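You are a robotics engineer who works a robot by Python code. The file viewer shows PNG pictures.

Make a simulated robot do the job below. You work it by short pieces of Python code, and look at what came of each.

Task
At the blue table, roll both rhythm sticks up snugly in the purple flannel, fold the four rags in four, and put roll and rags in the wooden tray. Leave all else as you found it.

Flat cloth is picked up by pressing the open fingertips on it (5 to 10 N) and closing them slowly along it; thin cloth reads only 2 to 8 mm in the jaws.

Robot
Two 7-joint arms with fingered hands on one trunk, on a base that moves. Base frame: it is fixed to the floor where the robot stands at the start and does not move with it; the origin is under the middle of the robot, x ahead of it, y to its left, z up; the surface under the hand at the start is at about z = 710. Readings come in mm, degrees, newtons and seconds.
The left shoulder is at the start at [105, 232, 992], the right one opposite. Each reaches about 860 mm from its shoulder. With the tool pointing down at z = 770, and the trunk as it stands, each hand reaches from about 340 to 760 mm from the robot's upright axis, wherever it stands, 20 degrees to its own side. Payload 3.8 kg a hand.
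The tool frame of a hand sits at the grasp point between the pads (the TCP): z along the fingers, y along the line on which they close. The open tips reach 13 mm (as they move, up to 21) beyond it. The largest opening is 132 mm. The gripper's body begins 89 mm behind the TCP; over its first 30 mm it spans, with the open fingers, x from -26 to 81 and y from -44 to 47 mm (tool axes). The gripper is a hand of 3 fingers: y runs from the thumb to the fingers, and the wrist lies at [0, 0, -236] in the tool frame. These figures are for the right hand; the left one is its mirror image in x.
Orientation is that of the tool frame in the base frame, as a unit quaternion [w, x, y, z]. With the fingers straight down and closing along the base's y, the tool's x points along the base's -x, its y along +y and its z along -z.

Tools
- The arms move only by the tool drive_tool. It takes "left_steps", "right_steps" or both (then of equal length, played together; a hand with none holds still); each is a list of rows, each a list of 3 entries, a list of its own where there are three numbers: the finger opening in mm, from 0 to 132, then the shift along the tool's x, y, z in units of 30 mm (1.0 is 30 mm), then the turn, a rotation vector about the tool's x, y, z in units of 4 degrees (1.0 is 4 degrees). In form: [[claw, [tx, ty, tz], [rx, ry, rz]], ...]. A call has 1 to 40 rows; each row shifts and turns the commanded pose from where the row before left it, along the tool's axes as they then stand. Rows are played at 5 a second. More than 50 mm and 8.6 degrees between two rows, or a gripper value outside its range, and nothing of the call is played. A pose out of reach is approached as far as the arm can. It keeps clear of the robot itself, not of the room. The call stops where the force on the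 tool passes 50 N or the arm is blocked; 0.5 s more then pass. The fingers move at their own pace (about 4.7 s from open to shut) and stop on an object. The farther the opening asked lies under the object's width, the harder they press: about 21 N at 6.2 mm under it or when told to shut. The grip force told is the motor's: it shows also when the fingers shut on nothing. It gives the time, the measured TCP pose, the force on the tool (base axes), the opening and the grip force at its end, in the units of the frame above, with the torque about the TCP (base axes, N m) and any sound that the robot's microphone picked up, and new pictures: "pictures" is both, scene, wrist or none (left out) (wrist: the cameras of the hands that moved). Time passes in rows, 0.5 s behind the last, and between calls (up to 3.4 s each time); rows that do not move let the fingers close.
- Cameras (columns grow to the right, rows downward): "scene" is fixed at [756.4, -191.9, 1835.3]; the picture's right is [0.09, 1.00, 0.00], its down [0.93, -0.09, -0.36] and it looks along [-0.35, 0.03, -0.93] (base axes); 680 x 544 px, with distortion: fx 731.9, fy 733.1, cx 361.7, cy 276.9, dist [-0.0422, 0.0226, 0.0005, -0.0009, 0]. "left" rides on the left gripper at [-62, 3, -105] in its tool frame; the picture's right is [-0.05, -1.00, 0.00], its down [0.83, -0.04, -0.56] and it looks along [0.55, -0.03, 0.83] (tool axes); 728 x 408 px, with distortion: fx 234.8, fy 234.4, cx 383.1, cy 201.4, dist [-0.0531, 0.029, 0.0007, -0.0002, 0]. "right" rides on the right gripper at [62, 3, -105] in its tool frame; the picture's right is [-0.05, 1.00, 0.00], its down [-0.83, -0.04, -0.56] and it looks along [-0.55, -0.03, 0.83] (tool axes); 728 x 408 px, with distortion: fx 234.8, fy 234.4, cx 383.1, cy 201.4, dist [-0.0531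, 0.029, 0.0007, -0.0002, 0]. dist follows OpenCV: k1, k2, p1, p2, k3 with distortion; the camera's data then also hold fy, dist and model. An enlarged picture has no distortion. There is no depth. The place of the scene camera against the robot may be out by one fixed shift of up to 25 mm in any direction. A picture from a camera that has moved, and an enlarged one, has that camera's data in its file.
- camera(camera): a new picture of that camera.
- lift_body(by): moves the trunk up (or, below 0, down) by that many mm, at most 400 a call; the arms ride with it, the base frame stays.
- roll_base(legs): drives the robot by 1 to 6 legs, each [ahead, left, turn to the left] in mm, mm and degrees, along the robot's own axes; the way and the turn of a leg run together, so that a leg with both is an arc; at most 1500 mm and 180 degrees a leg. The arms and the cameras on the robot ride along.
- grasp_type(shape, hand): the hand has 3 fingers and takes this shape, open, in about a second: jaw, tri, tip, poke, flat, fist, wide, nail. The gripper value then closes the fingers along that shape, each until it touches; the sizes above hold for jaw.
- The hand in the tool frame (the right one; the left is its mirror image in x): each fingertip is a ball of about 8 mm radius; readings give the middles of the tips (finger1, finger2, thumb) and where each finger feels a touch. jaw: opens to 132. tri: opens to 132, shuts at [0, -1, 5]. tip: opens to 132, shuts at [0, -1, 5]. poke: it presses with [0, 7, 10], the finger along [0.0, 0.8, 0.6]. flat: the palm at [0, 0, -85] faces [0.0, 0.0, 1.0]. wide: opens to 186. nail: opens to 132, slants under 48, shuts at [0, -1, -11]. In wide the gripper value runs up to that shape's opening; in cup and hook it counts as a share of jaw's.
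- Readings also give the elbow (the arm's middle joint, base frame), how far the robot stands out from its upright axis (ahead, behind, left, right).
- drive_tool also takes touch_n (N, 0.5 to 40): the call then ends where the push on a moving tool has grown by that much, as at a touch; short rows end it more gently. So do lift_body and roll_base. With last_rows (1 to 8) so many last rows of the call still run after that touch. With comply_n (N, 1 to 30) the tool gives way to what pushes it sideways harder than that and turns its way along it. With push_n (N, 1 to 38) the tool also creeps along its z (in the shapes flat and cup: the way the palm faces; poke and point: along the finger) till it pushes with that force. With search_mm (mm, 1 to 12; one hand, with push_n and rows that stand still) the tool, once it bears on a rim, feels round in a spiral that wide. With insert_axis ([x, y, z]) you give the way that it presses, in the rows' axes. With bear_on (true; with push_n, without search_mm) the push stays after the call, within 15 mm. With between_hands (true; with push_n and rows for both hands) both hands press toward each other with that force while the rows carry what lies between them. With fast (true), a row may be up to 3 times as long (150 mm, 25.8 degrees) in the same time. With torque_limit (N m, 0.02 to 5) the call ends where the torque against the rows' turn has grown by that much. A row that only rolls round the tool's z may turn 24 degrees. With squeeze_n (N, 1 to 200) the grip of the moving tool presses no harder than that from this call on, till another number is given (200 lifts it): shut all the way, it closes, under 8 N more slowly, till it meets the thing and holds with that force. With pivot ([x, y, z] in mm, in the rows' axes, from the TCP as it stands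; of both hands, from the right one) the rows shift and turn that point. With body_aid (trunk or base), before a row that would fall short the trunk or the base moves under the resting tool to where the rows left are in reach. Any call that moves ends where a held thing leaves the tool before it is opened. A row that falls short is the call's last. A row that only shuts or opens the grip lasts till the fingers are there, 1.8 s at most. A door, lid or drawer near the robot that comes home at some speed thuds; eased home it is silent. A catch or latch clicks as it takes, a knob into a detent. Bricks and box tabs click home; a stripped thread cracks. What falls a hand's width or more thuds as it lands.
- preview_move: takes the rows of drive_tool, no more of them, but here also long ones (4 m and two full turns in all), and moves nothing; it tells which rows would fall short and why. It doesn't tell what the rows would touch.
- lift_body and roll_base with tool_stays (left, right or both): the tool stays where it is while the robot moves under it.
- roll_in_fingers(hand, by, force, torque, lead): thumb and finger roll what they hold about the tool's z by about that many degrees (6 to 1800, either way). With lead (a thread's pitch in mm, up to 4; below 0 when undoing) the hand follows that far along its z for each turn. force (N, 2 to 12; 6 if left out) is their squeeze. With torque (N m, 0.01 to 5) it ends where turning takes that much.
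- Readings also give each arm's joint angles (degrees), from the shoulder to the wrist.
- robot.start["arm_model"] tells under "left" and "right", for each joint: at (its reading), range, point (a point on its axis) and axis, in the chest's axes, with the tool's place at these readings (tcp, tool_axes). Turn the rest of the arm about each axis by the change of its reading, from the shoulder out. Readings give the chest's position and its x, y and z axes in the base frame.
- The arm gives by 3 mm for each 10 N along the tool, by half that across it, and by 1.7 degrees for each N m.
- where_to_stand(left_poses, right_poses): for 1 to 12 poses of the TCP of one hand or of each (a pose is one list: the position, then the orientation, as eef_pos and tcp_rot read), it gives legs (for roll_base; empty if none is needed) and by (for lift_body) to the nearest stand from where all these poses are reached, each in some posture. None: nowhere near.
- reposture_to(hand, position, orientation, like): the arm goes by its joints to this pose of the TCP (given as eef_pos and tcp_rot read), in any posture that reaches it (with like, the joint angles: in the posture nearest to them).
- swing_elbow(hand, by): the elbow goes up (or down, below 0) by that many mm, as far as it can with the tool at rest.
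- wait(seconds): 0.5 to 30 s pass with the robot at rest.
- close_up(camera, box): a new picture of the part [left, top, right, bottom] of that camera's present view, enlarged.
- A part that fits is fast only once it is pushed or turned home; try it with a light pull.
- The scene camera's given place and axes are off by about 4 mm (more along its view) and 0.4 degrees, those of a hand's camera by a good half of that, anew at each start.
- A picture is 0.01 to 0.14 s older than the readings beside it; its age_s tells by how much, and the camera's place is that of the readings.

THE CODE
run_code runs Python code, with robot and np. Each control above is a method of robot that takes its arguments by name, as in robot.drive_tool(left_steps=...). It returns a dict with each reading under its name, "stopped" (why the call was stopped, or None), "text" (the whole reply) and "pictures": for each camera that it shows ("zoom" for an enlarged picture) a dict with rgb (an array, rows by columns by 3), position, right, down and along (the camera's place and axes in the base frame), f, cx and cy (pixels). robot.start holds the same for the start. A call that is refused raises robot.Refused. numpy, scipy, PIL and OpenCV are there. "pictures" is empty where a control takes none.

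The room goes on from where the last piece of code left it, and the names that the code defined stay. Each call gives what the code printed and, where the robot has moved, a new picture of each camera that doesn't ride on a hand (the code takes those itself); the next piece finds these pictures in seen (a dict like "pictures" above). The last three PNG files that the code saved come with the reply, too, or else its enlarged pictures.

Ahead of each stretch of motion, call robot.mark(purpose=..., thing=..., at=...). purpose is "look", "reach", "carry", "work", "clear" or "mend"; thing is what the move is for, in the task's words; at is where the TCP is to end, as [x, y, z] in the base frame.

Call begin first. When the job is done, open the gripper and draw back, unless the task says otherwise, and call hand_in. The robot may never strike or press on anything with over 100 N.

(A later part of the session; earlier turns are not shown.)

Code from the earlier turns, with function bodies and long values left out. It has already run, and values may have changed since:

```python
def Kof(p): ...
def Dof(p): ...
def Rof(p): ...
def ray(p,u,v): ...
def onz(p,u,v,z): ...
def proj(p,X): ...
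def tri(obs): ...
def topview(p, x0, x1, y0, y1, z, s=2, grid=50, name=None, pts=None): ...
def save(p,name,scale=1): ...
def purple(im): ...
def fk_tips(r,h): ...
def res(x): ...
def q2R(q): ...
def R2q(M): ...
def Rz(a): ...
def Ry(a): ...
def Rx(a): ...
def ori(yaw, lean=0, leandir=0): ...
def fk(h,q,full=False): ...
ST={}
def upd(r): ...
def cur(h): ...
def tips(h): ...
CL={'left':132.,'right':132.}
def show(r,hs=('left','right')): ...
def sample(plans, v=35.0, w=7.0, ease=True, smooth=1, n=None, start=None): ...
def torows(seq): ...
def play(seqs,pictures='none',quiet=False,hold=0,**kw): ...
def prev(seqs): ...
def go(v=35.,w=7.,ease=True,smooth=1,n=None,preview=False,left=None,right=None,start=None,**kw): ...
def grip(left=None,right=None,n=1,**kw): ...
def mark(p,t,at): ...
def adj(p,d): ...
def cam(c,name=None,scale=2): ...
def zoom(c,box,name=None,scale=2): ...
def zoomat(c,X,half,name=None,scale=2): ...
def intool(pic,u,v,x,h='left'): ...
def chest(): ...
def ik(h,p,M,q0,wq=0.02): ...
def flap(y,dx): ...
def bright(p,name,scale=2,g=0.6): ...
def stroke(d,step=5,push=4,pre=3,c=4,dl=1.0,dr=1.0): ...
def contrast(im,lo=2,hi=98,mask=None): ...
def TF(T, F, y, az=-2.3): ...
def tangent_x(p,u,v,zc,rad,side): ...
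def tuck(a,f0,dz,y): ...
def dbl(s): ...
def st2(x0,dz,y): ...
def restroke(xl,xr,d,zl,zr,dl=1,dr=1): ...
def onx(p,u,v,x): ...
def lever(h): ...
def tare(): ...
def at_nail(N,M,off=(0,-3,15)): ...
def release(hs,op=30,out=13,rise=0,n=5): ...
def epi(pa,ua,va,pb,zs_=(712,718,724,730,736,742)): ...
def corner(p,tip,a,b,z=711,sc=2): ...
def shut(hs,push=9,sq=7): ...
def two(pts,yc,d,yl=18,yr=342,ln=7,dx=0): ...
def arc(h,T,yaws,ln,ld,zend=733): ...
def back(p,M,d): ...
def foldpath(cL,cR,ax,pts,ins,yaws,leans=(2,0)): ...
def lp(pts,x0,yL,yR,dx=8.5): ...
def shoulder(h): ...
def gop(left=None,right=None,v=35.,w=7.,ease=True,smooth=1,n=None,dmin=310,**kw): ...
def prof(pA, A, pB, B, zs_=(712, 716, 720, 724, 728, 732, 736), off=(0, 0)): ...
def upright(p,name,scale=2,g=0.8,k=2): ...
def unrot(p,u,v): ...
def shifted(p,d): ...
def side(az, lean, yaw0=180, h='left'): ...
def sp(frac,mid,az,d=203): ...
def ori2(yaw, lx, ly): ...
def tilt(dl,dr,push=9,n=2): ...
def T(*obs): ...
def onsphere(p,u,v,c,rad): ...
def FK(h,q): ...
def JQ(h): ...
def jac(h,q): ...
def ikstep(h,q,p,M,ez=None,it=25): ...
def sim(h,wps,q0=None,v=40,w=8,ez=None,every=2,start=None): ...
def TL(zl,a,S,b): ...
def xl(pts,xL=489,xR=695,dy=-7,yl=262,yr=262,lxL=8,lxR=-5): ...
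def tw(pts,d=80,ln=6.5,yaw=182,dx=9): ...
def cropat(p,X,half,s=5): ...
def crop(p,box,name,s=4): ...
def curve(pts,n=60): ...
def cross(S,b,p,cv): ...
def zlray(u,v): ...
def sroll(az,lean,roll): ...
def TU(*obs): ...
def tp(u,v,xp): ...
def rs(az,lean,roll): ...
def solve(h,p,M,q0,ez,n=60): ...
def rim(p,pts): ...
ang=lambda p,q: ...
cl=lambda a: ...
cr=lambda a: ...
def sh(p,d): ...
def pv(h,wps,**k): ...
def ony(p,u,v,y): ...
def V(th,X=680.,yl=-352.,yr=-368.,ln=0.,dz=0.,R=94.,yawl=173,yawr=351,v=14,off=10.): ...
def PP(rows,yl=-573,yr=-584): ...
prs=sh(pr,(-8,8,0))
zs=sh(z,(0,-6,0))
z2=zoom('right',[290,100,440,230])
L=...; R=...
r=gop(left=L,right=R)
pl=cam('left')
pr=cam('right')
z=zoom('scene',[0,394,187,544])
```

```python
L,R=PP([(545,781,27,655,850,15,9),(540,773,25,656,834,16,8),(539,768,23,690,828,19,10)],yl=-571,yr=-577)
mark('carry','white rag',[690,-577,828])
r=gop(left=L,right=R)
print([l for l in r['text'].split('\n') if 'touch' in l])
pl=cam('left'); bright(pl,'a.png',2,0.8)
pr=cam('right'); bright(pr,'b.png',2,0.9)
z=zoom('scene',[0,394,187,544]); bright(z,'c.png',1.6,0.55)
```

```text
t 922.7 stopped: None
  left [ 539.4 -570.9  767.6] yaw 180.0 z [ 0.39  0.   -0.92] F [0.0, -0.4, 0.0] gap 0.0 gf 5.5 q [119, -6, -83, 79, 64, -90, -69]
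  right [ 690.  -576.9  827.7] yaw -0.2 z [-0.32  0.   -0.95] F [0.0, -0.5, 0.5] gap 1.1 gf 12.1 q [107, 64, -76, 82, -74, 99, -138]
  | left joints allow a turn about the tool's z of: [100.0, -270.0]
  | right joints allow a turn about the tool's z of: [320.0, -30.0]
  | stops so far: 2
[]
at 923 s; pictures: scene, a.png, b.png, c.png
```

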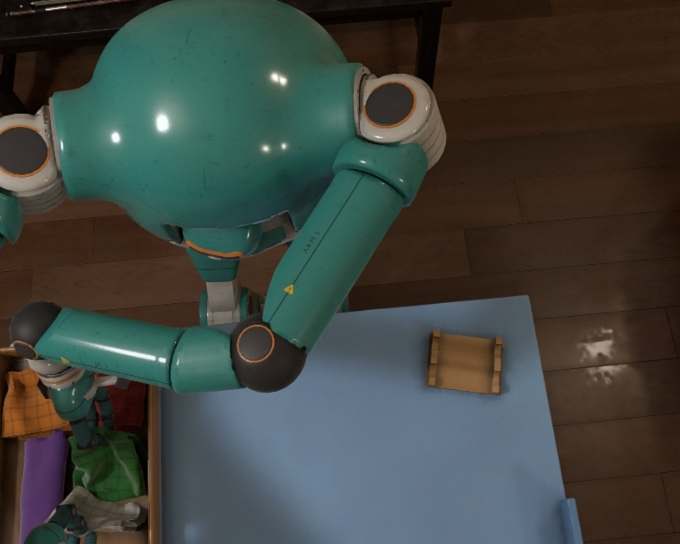

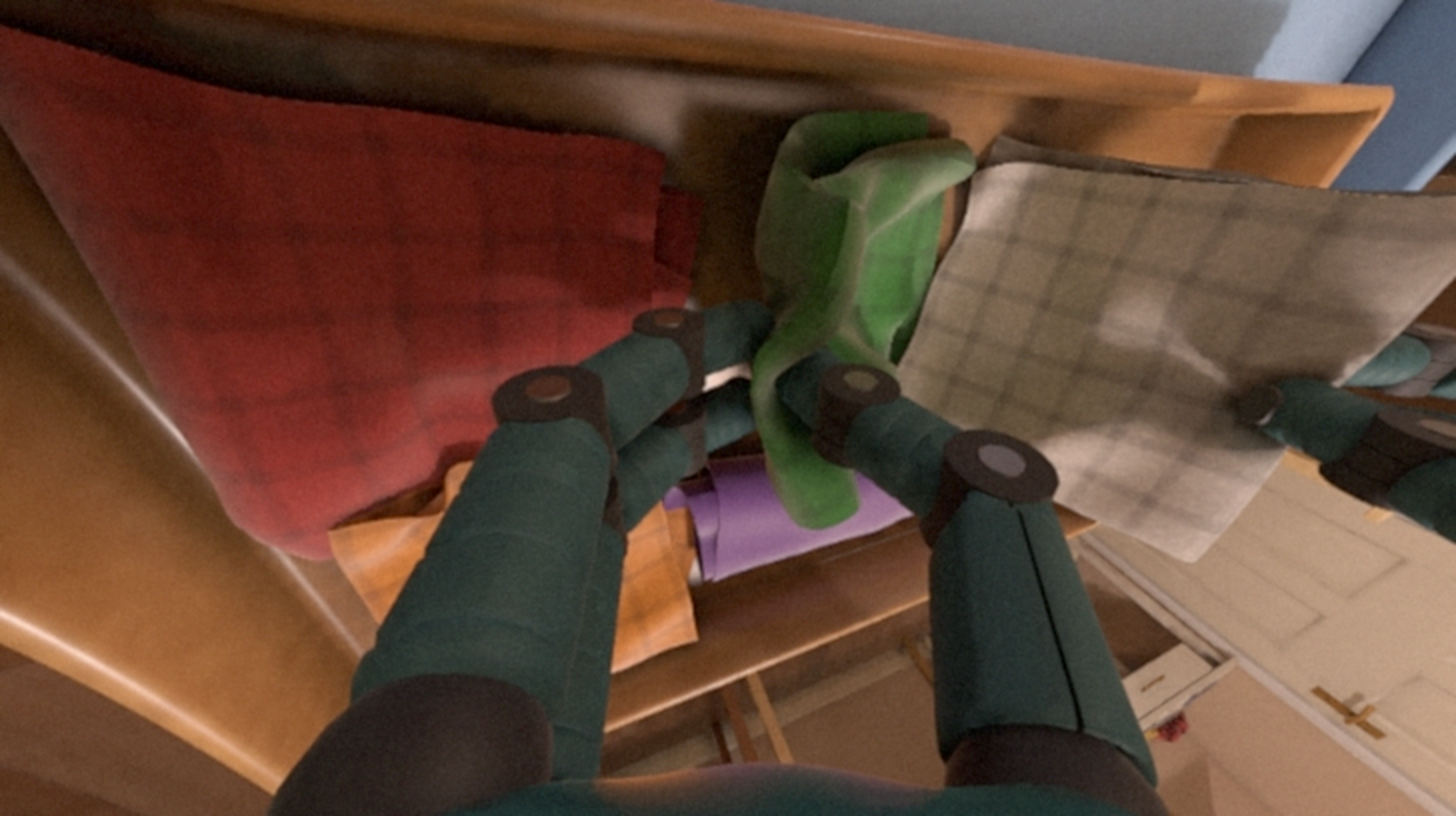

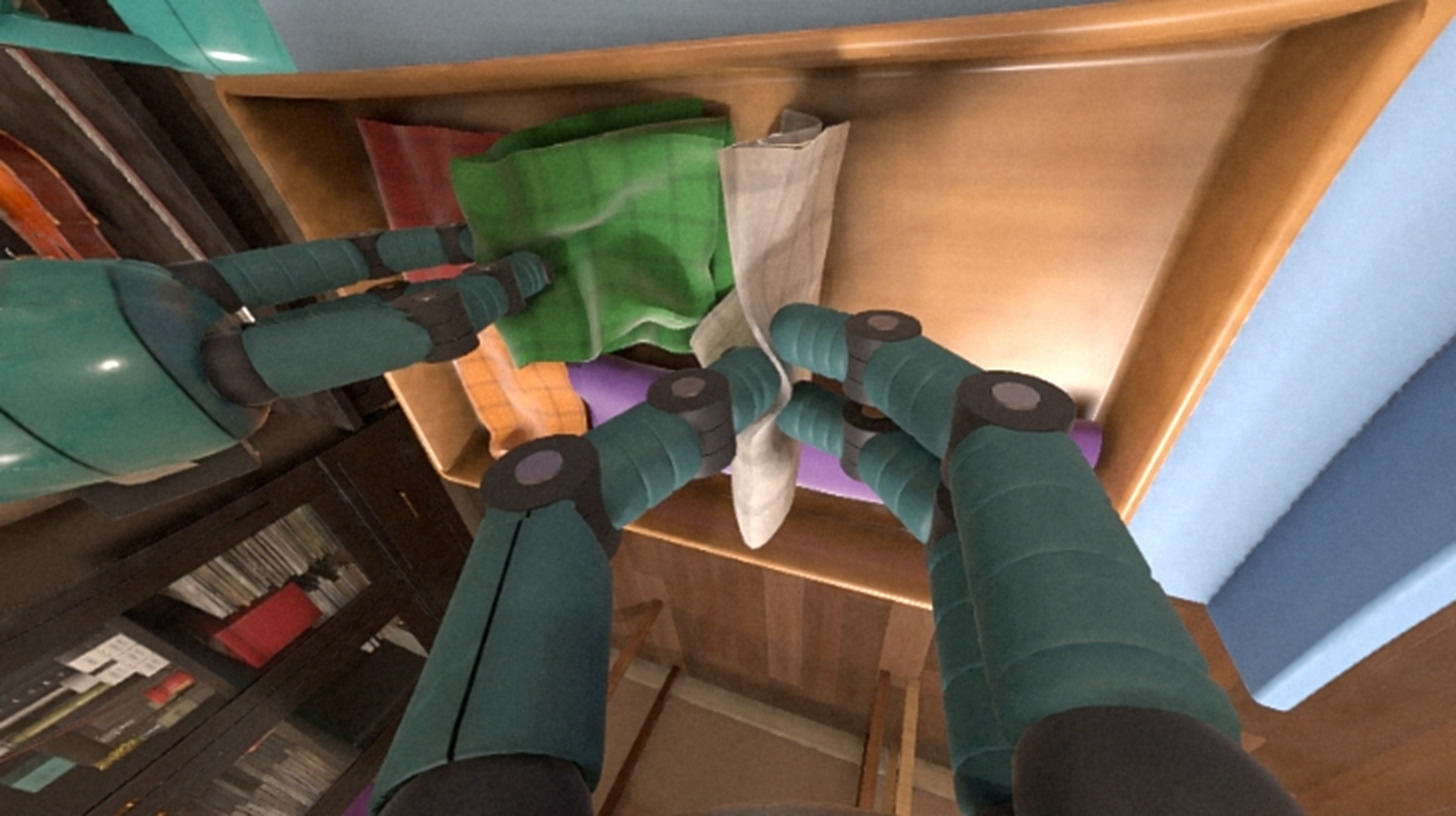

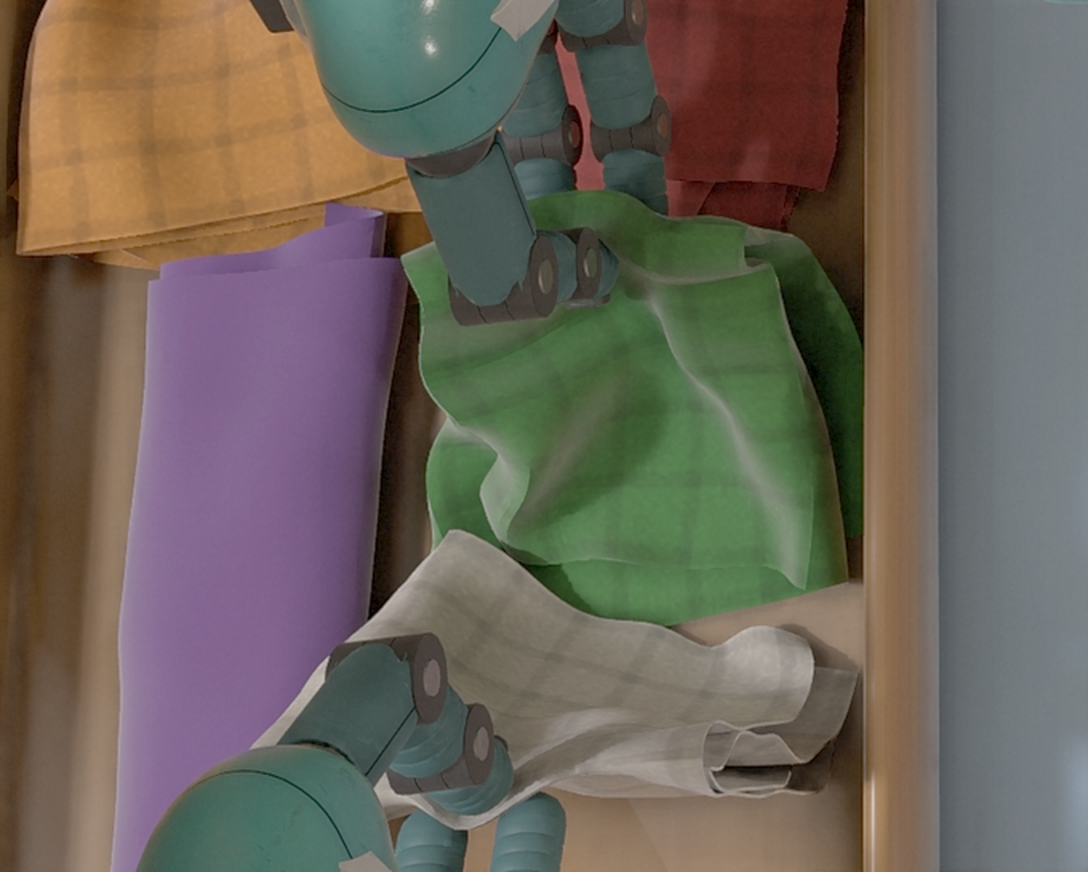

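```python
zs=sh(z,(8,-14,0))
k=2/1.6
print('outer',T((pr,850,122),(zs,830*k,790*k)))
print('2nd',T((pr,790,108),(zs,858*k,672*k)))
print('fold',T((pr,718,150),(zs,705*k,735*k)))
print('link',T((pr,692,342),(zs,450*k,530*k)))
print('green top',T((pr,724,118),(zs,846*k,581*k)))
z2=zoom('right',[330,30,470,130]); bright(z2,'b.png',2,1.0)
z3=zoom('scene',[60,470,160,544]); bright(z3,'c.png',1.8,0.55)
z4=zoom('left',[440,40,600,150]); bright(z4,'a.png',2,0.6)
```

```text
outer (array([ 690.7, -524.5,  725.2]), [0.8, 0.8])
2nd (array([ 662.8, -520.1,  712.2]), [2.1, 2.1])
fold (array([ 681.2, -524.4,  824.7]), [0.7, 0.7])
link (array([ 617.7, -617.5,  737. ]), [0.5, 0.5])
green top (array([ 639.7, -521.1,  723.3]), [0.5, 0.5])
at 923 s; pictures: b.png, c.png, a.png
```

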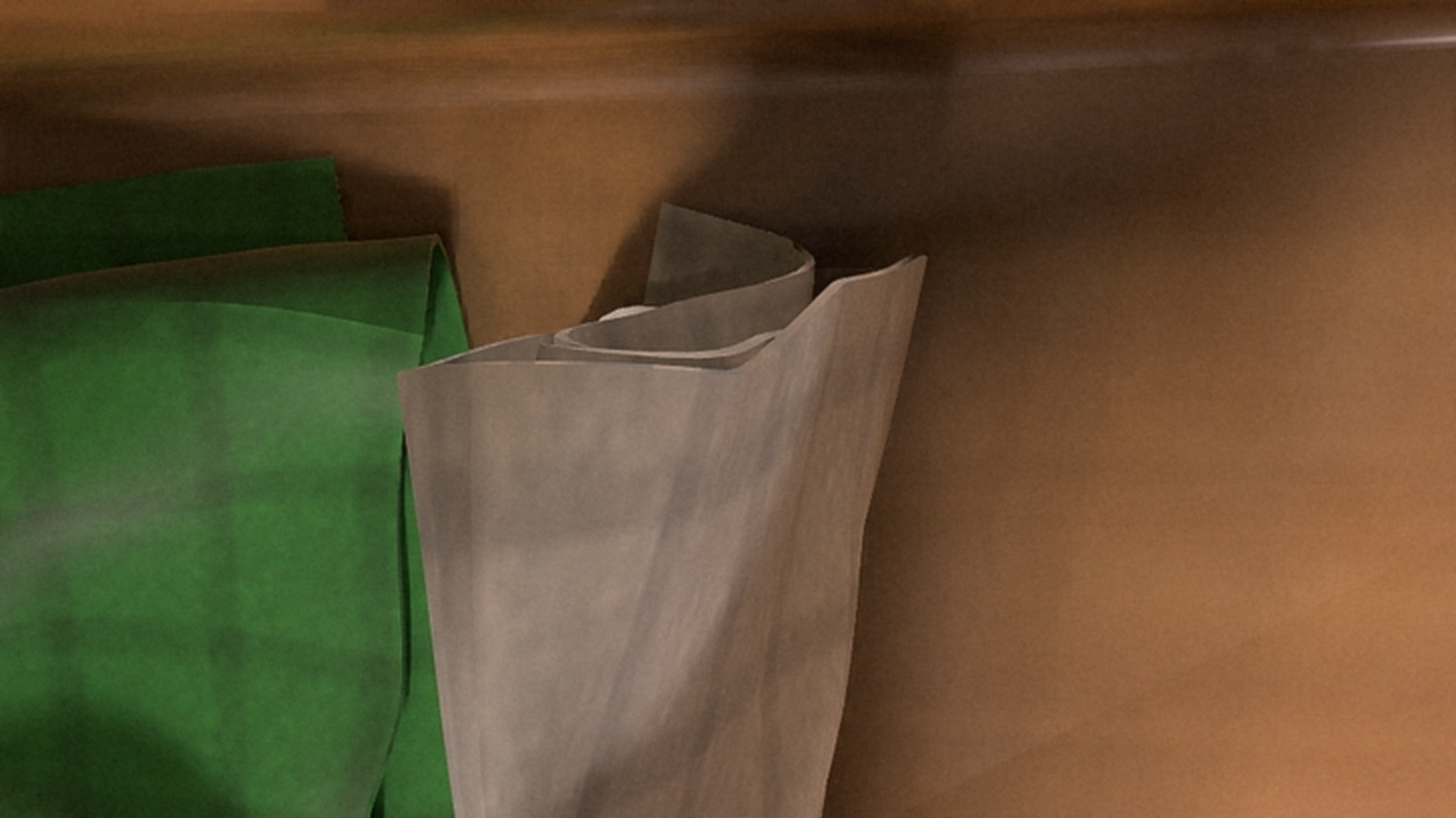

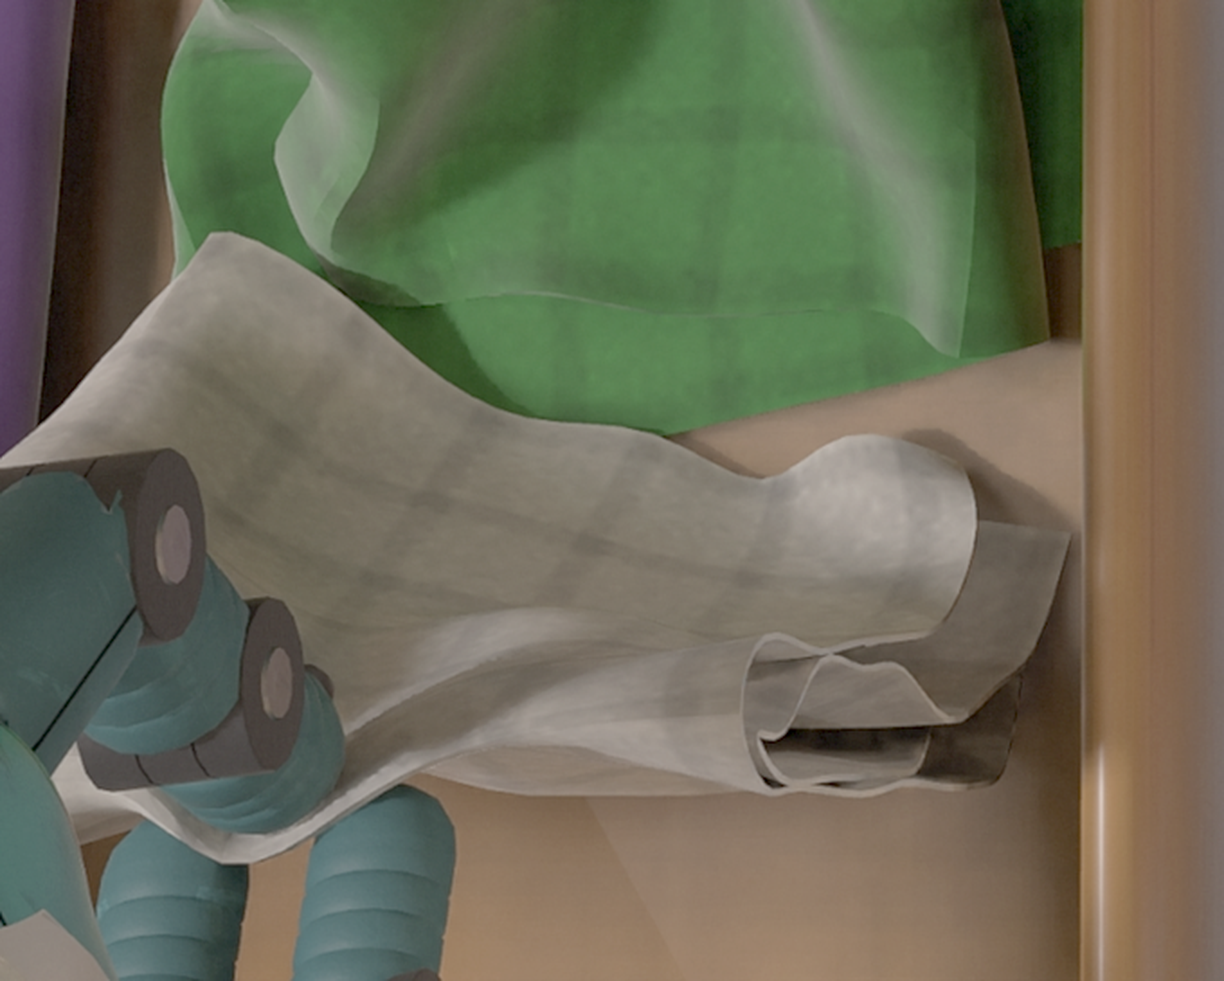

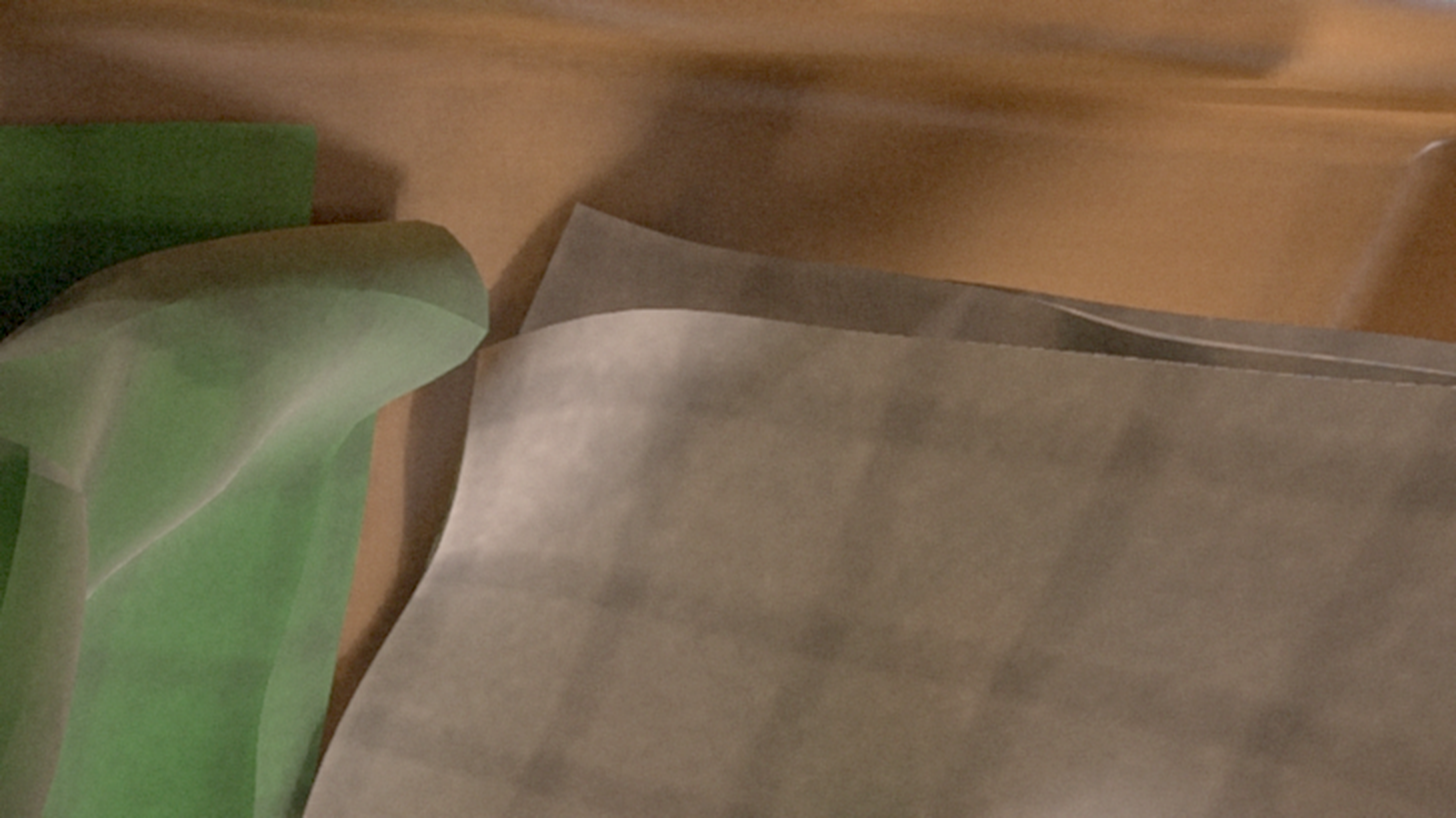

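```python
Rr=[((x,-577,z),ori2(360,-l,0),0,v) for x,z,l,v in [(668,843,17,10),(644,845,16,9),(647,834,17,7),(660,819,19,8),(690,811,21,9)]]
mark('carry','white rag',[690,-577,811])
r=gop(right=Rr)
print([l for l in r['text'].split('\n') if 'touch' in l], ST['left_force'])
pr=cam('right'); bright(pr,'b.png',2,0.9)
z3=zoom('scene',[50,460,160,544]); bright(z3,'c.png',1.8,0.55)
z4=zoom('left',[400,40,720,260]); bright(z4,'a.png',2,0.6)
```

```text
t 926.4 stopped: None
  right [ 690.  -577.1  810.8] yaw 0.3 z [-0.37 -0.   -0.93] F [-0.3, -0.5, 0.7] gap 1.1 gf 12.0 q [106, 62, -78, 78, -73, 100, -140]
  | right joints allow a turn about the tool's z of: [320.0, -30.0]
  | stops so far: 2
[] [0.2, -0.5, 0.4]
at 926 s; pictures: scene, b.png, c.png, a.png
```

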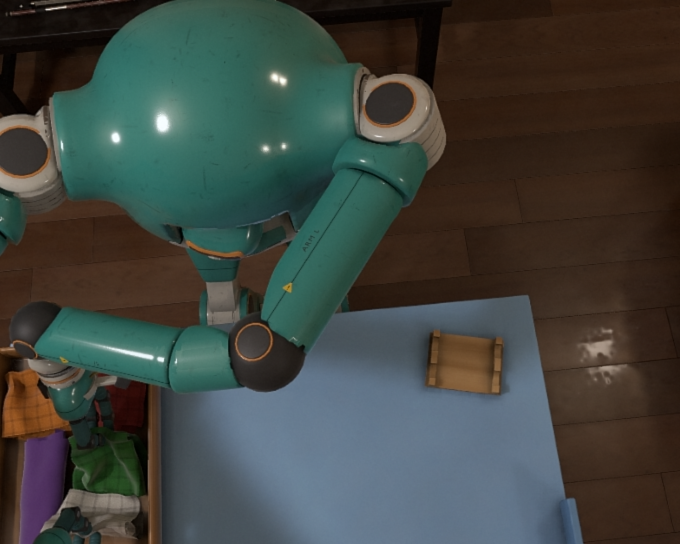

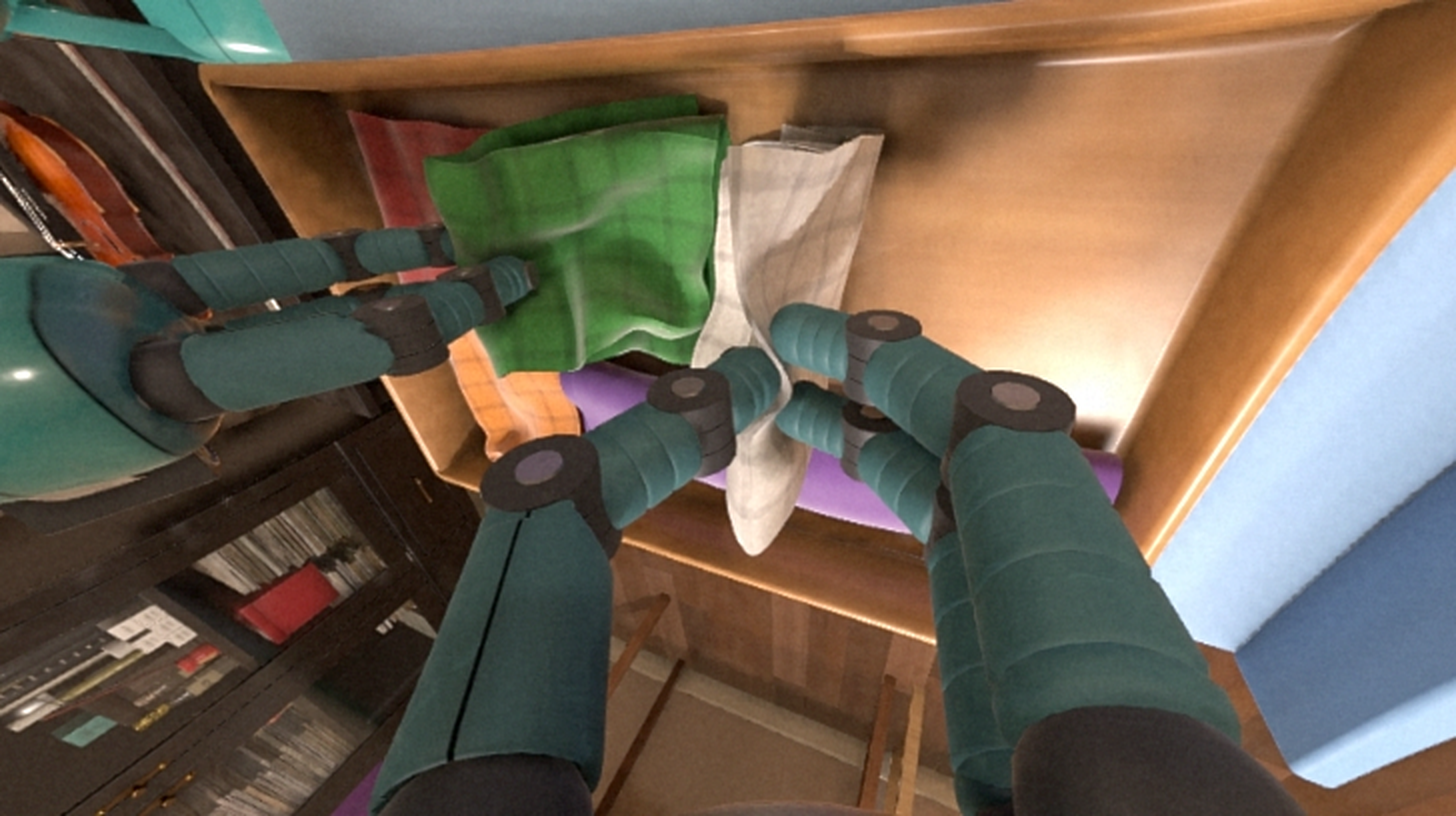

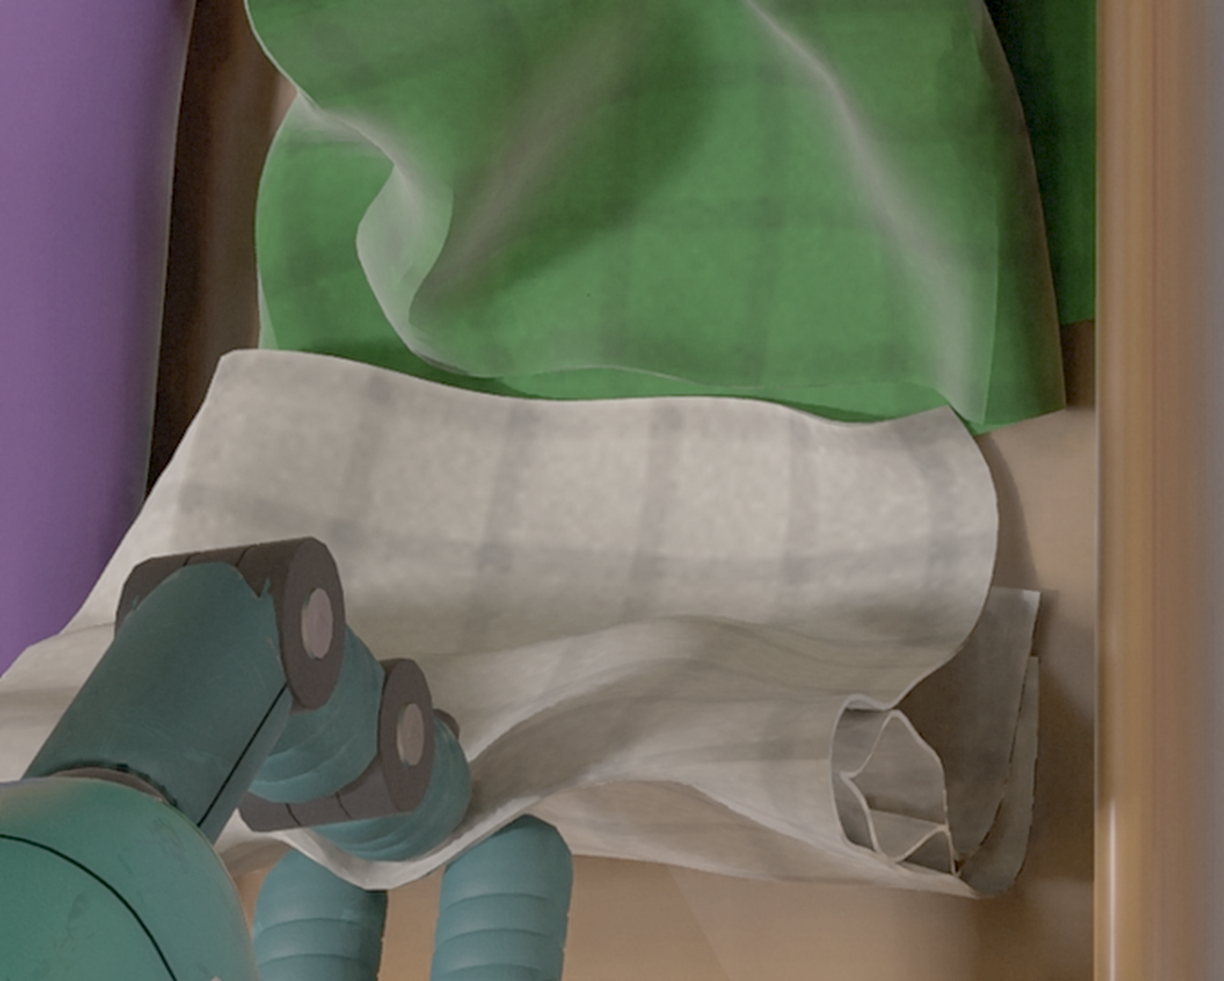

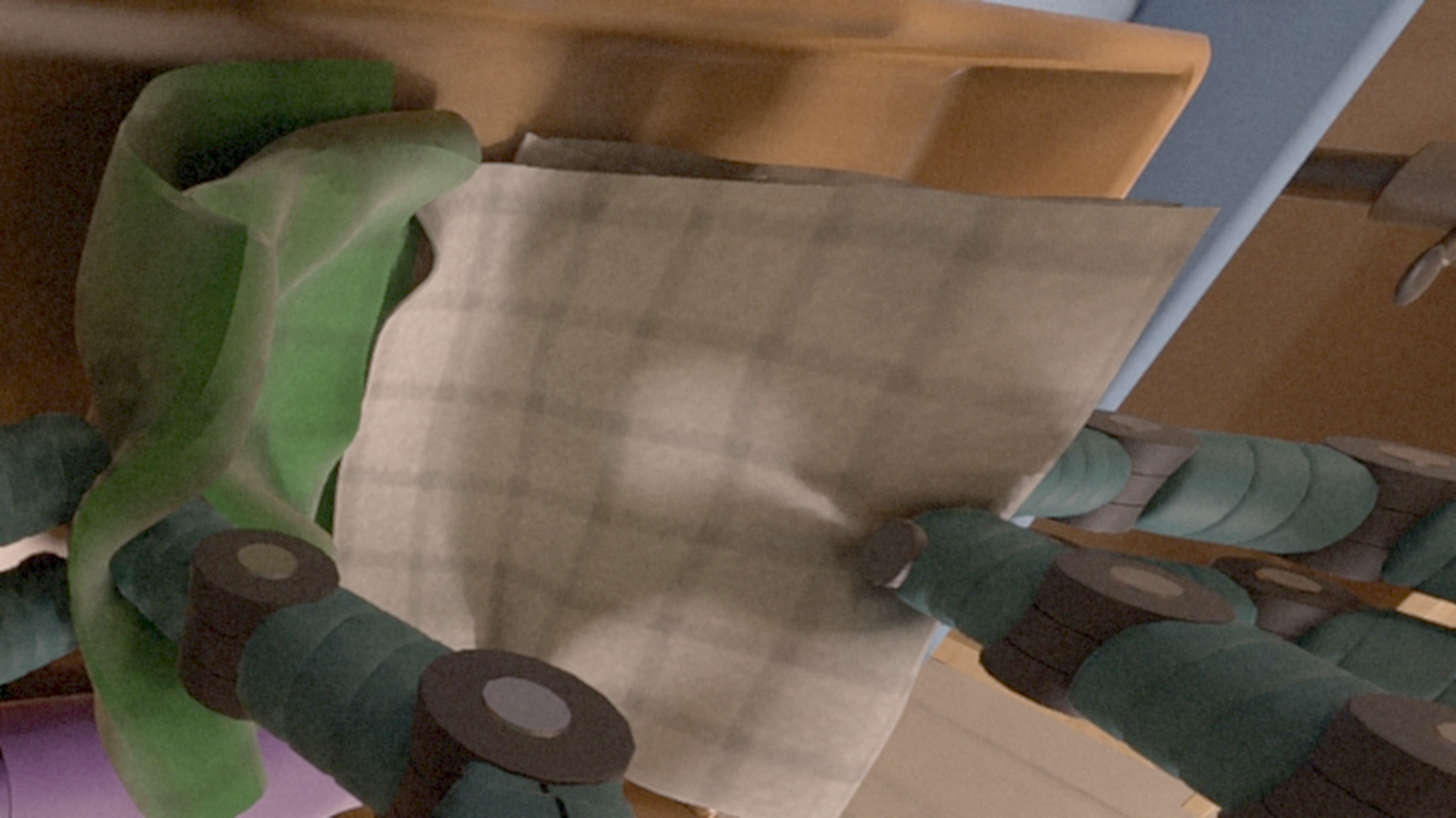

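```python
L,R=PP([(539,762,22,722,790,20,11),(540,752,18,741,763,15,10),(541,743,14,746,745,7,7)],yl=-571,yr=-577)
mark('carry','green and white rags',[746,-577,745])
r=gop(left=L,right=R)
print([l for l in r['text'].split('\n') if 'touch' in l])
pl=cam('left'); bright(pl,'a.png',2,0.7)
pr=cam('right'); bright(pr,'b.png',2,0.9)
z=zoom('scene',[0,394,187,544]); bright(z,'c.png',1.6,0.55)
```

```text
t 929.0 stopped: None
  left [ 539.9 -571.5  743.9] yaw 180.0 z [ 0.24  0.   -0.97] F [0.1, -0.5, 0.5] gap 0.0 gf 5.0 q [116, -5, -82, 73, 69, -86, -76]
  right [ 746.2 -577.2  745. ] yaw 0.0 z [-0.12  0.   -0.99] F [0.4, -0.4, 0.8] gap 1.1 gf 12.2 q [102, 60, -80, 77, -85, 82, -141]
  | left joints allow a turn about the tool's z of: [100.0, -280.0]
  | right joints allow a turn about the tool's z of: [310.0, -30.0]
  | stops so far: 2
  err left [-1.1 -0.5  0.9] 0.1
[]
at 929 s; pictures: scene, a.png, b.png, c.png
```

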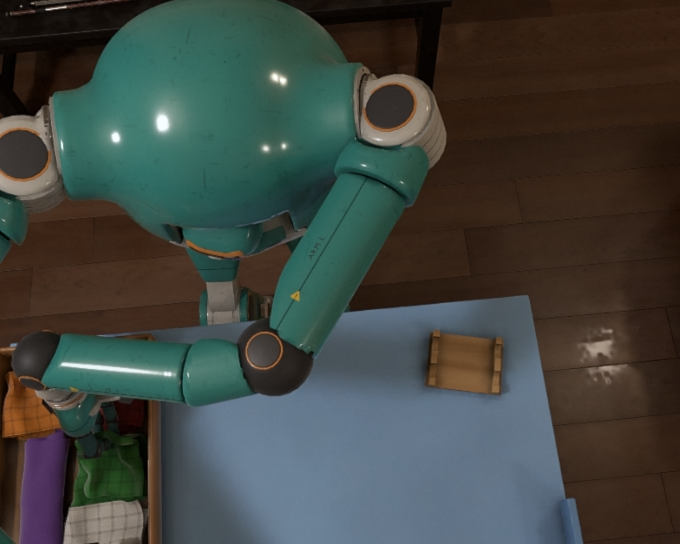

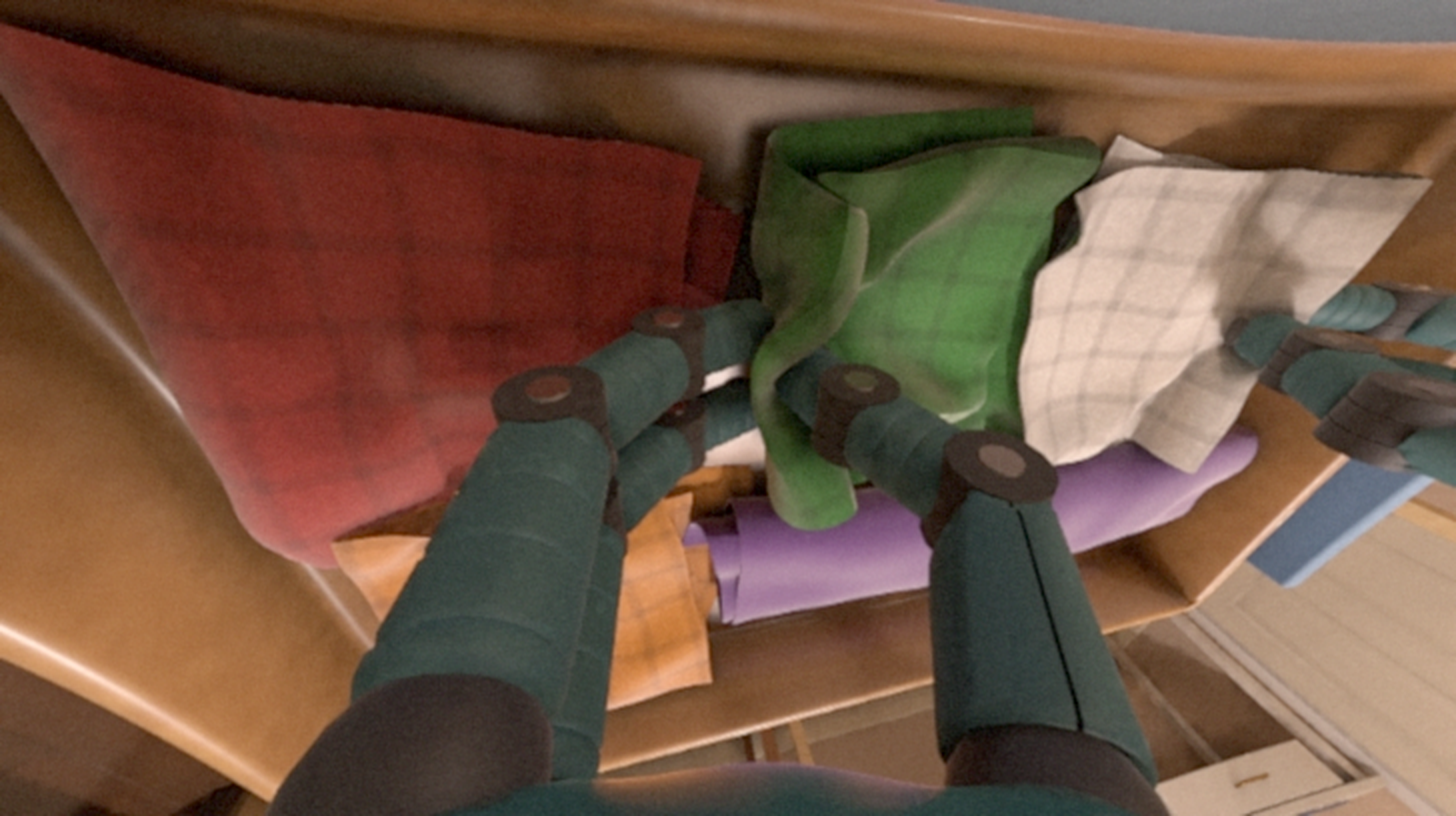

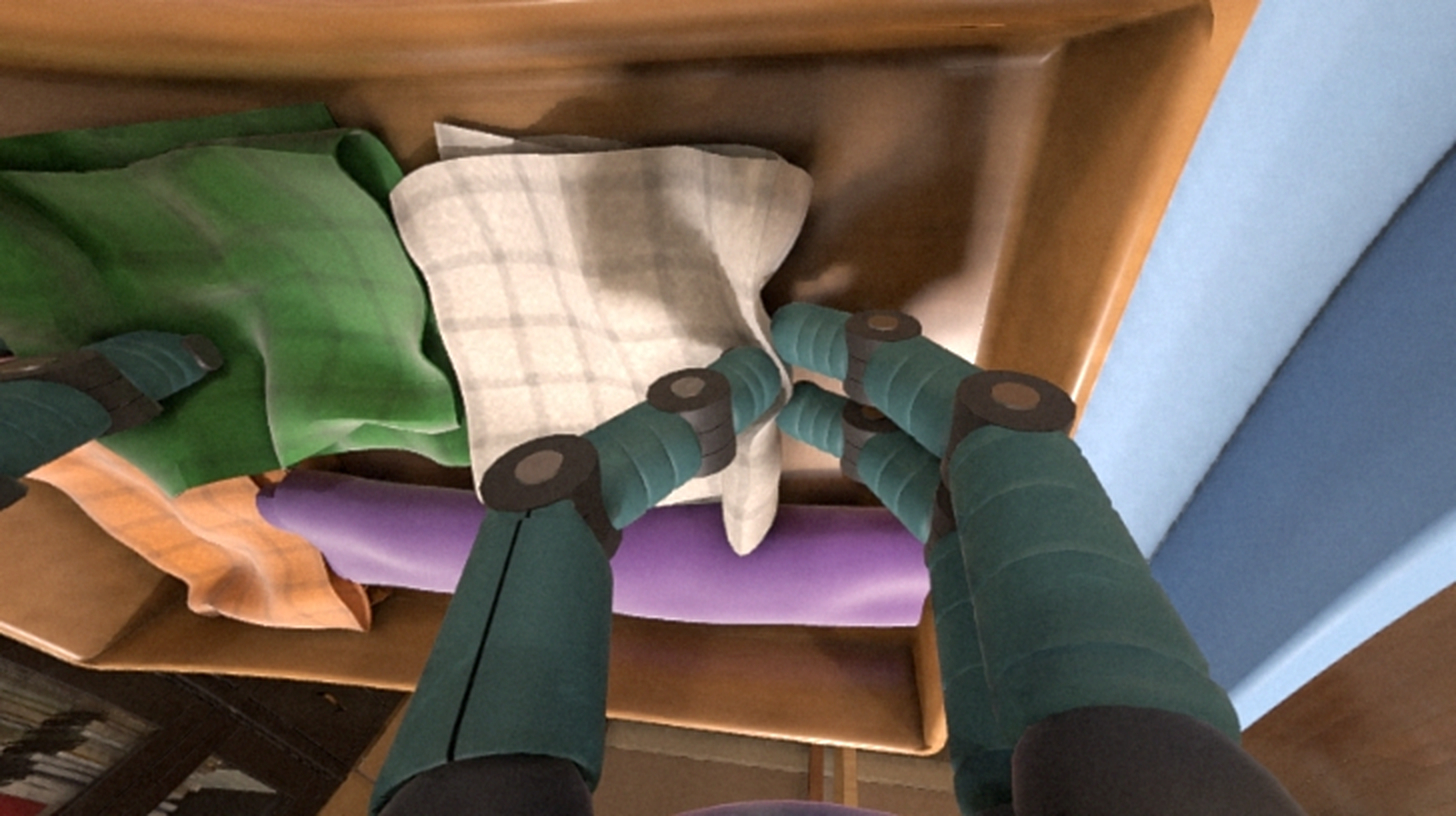

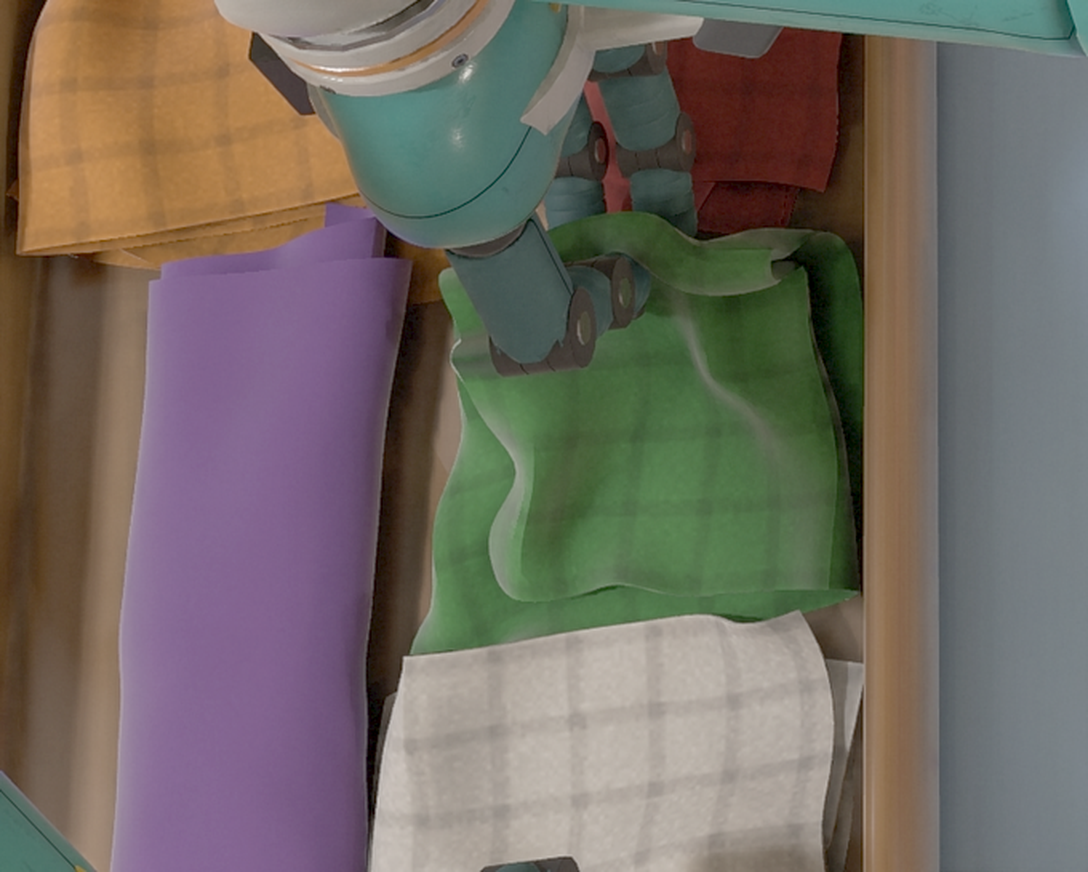

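```python
mark('clear','green rag',[505,-571,795])
r=gop(left=[((538,-571,742),ori2(180,20,0),0,5)])
r=upd(robot.drive_tool(left_steps=[[o,[0,0,0],[0,0,0]] for o in (8,14,18)])); CL['left']=18.
r=gop(left=[((530,-570,749),ori2(180,15,0),18,6),((515,-568,756),ori2(180,11,0),18,8),((508,-566,795),ori2(180,10,0),18,16)])
pl=cam('left'); bright(pl,'a.png',2,0.7)
pr=cam('right'); bright(pr,'b.png',2,0.9)
z=zoom('scene',[0,394,187,544]); bright(z,'c.png',1.6,0.55)
```

```text
t 929.8 stopped: None
  left [ 538.3 -570.3  741.3] yaw 180.0 z [ 0.34  0.   -0.94] F [0.0, -0.2, 0.5] gap 0.0 gf 5.5 q [117, -6, -85, 77, 65, -87, -70]
  | left joints allow a turn about the tool's z of: [100.0, -280.0]
  | stops so far: 2
t 933.4 stopped: None
  left [ 508.3 -566.   794.9] yaw 179.9 z [ 0.17 -0.   -0.99] F [0.3, -0.3, 0.2] gap 18.2 gf 0.1 q [118, -3, -75, 79, 75, -92, -73]
  | left joints allow a turn about the tool's z of: [100.0, -260.0]
  | stops so far: 2
at 933 s; pictures: scene, a.png, b.png, c.png
```

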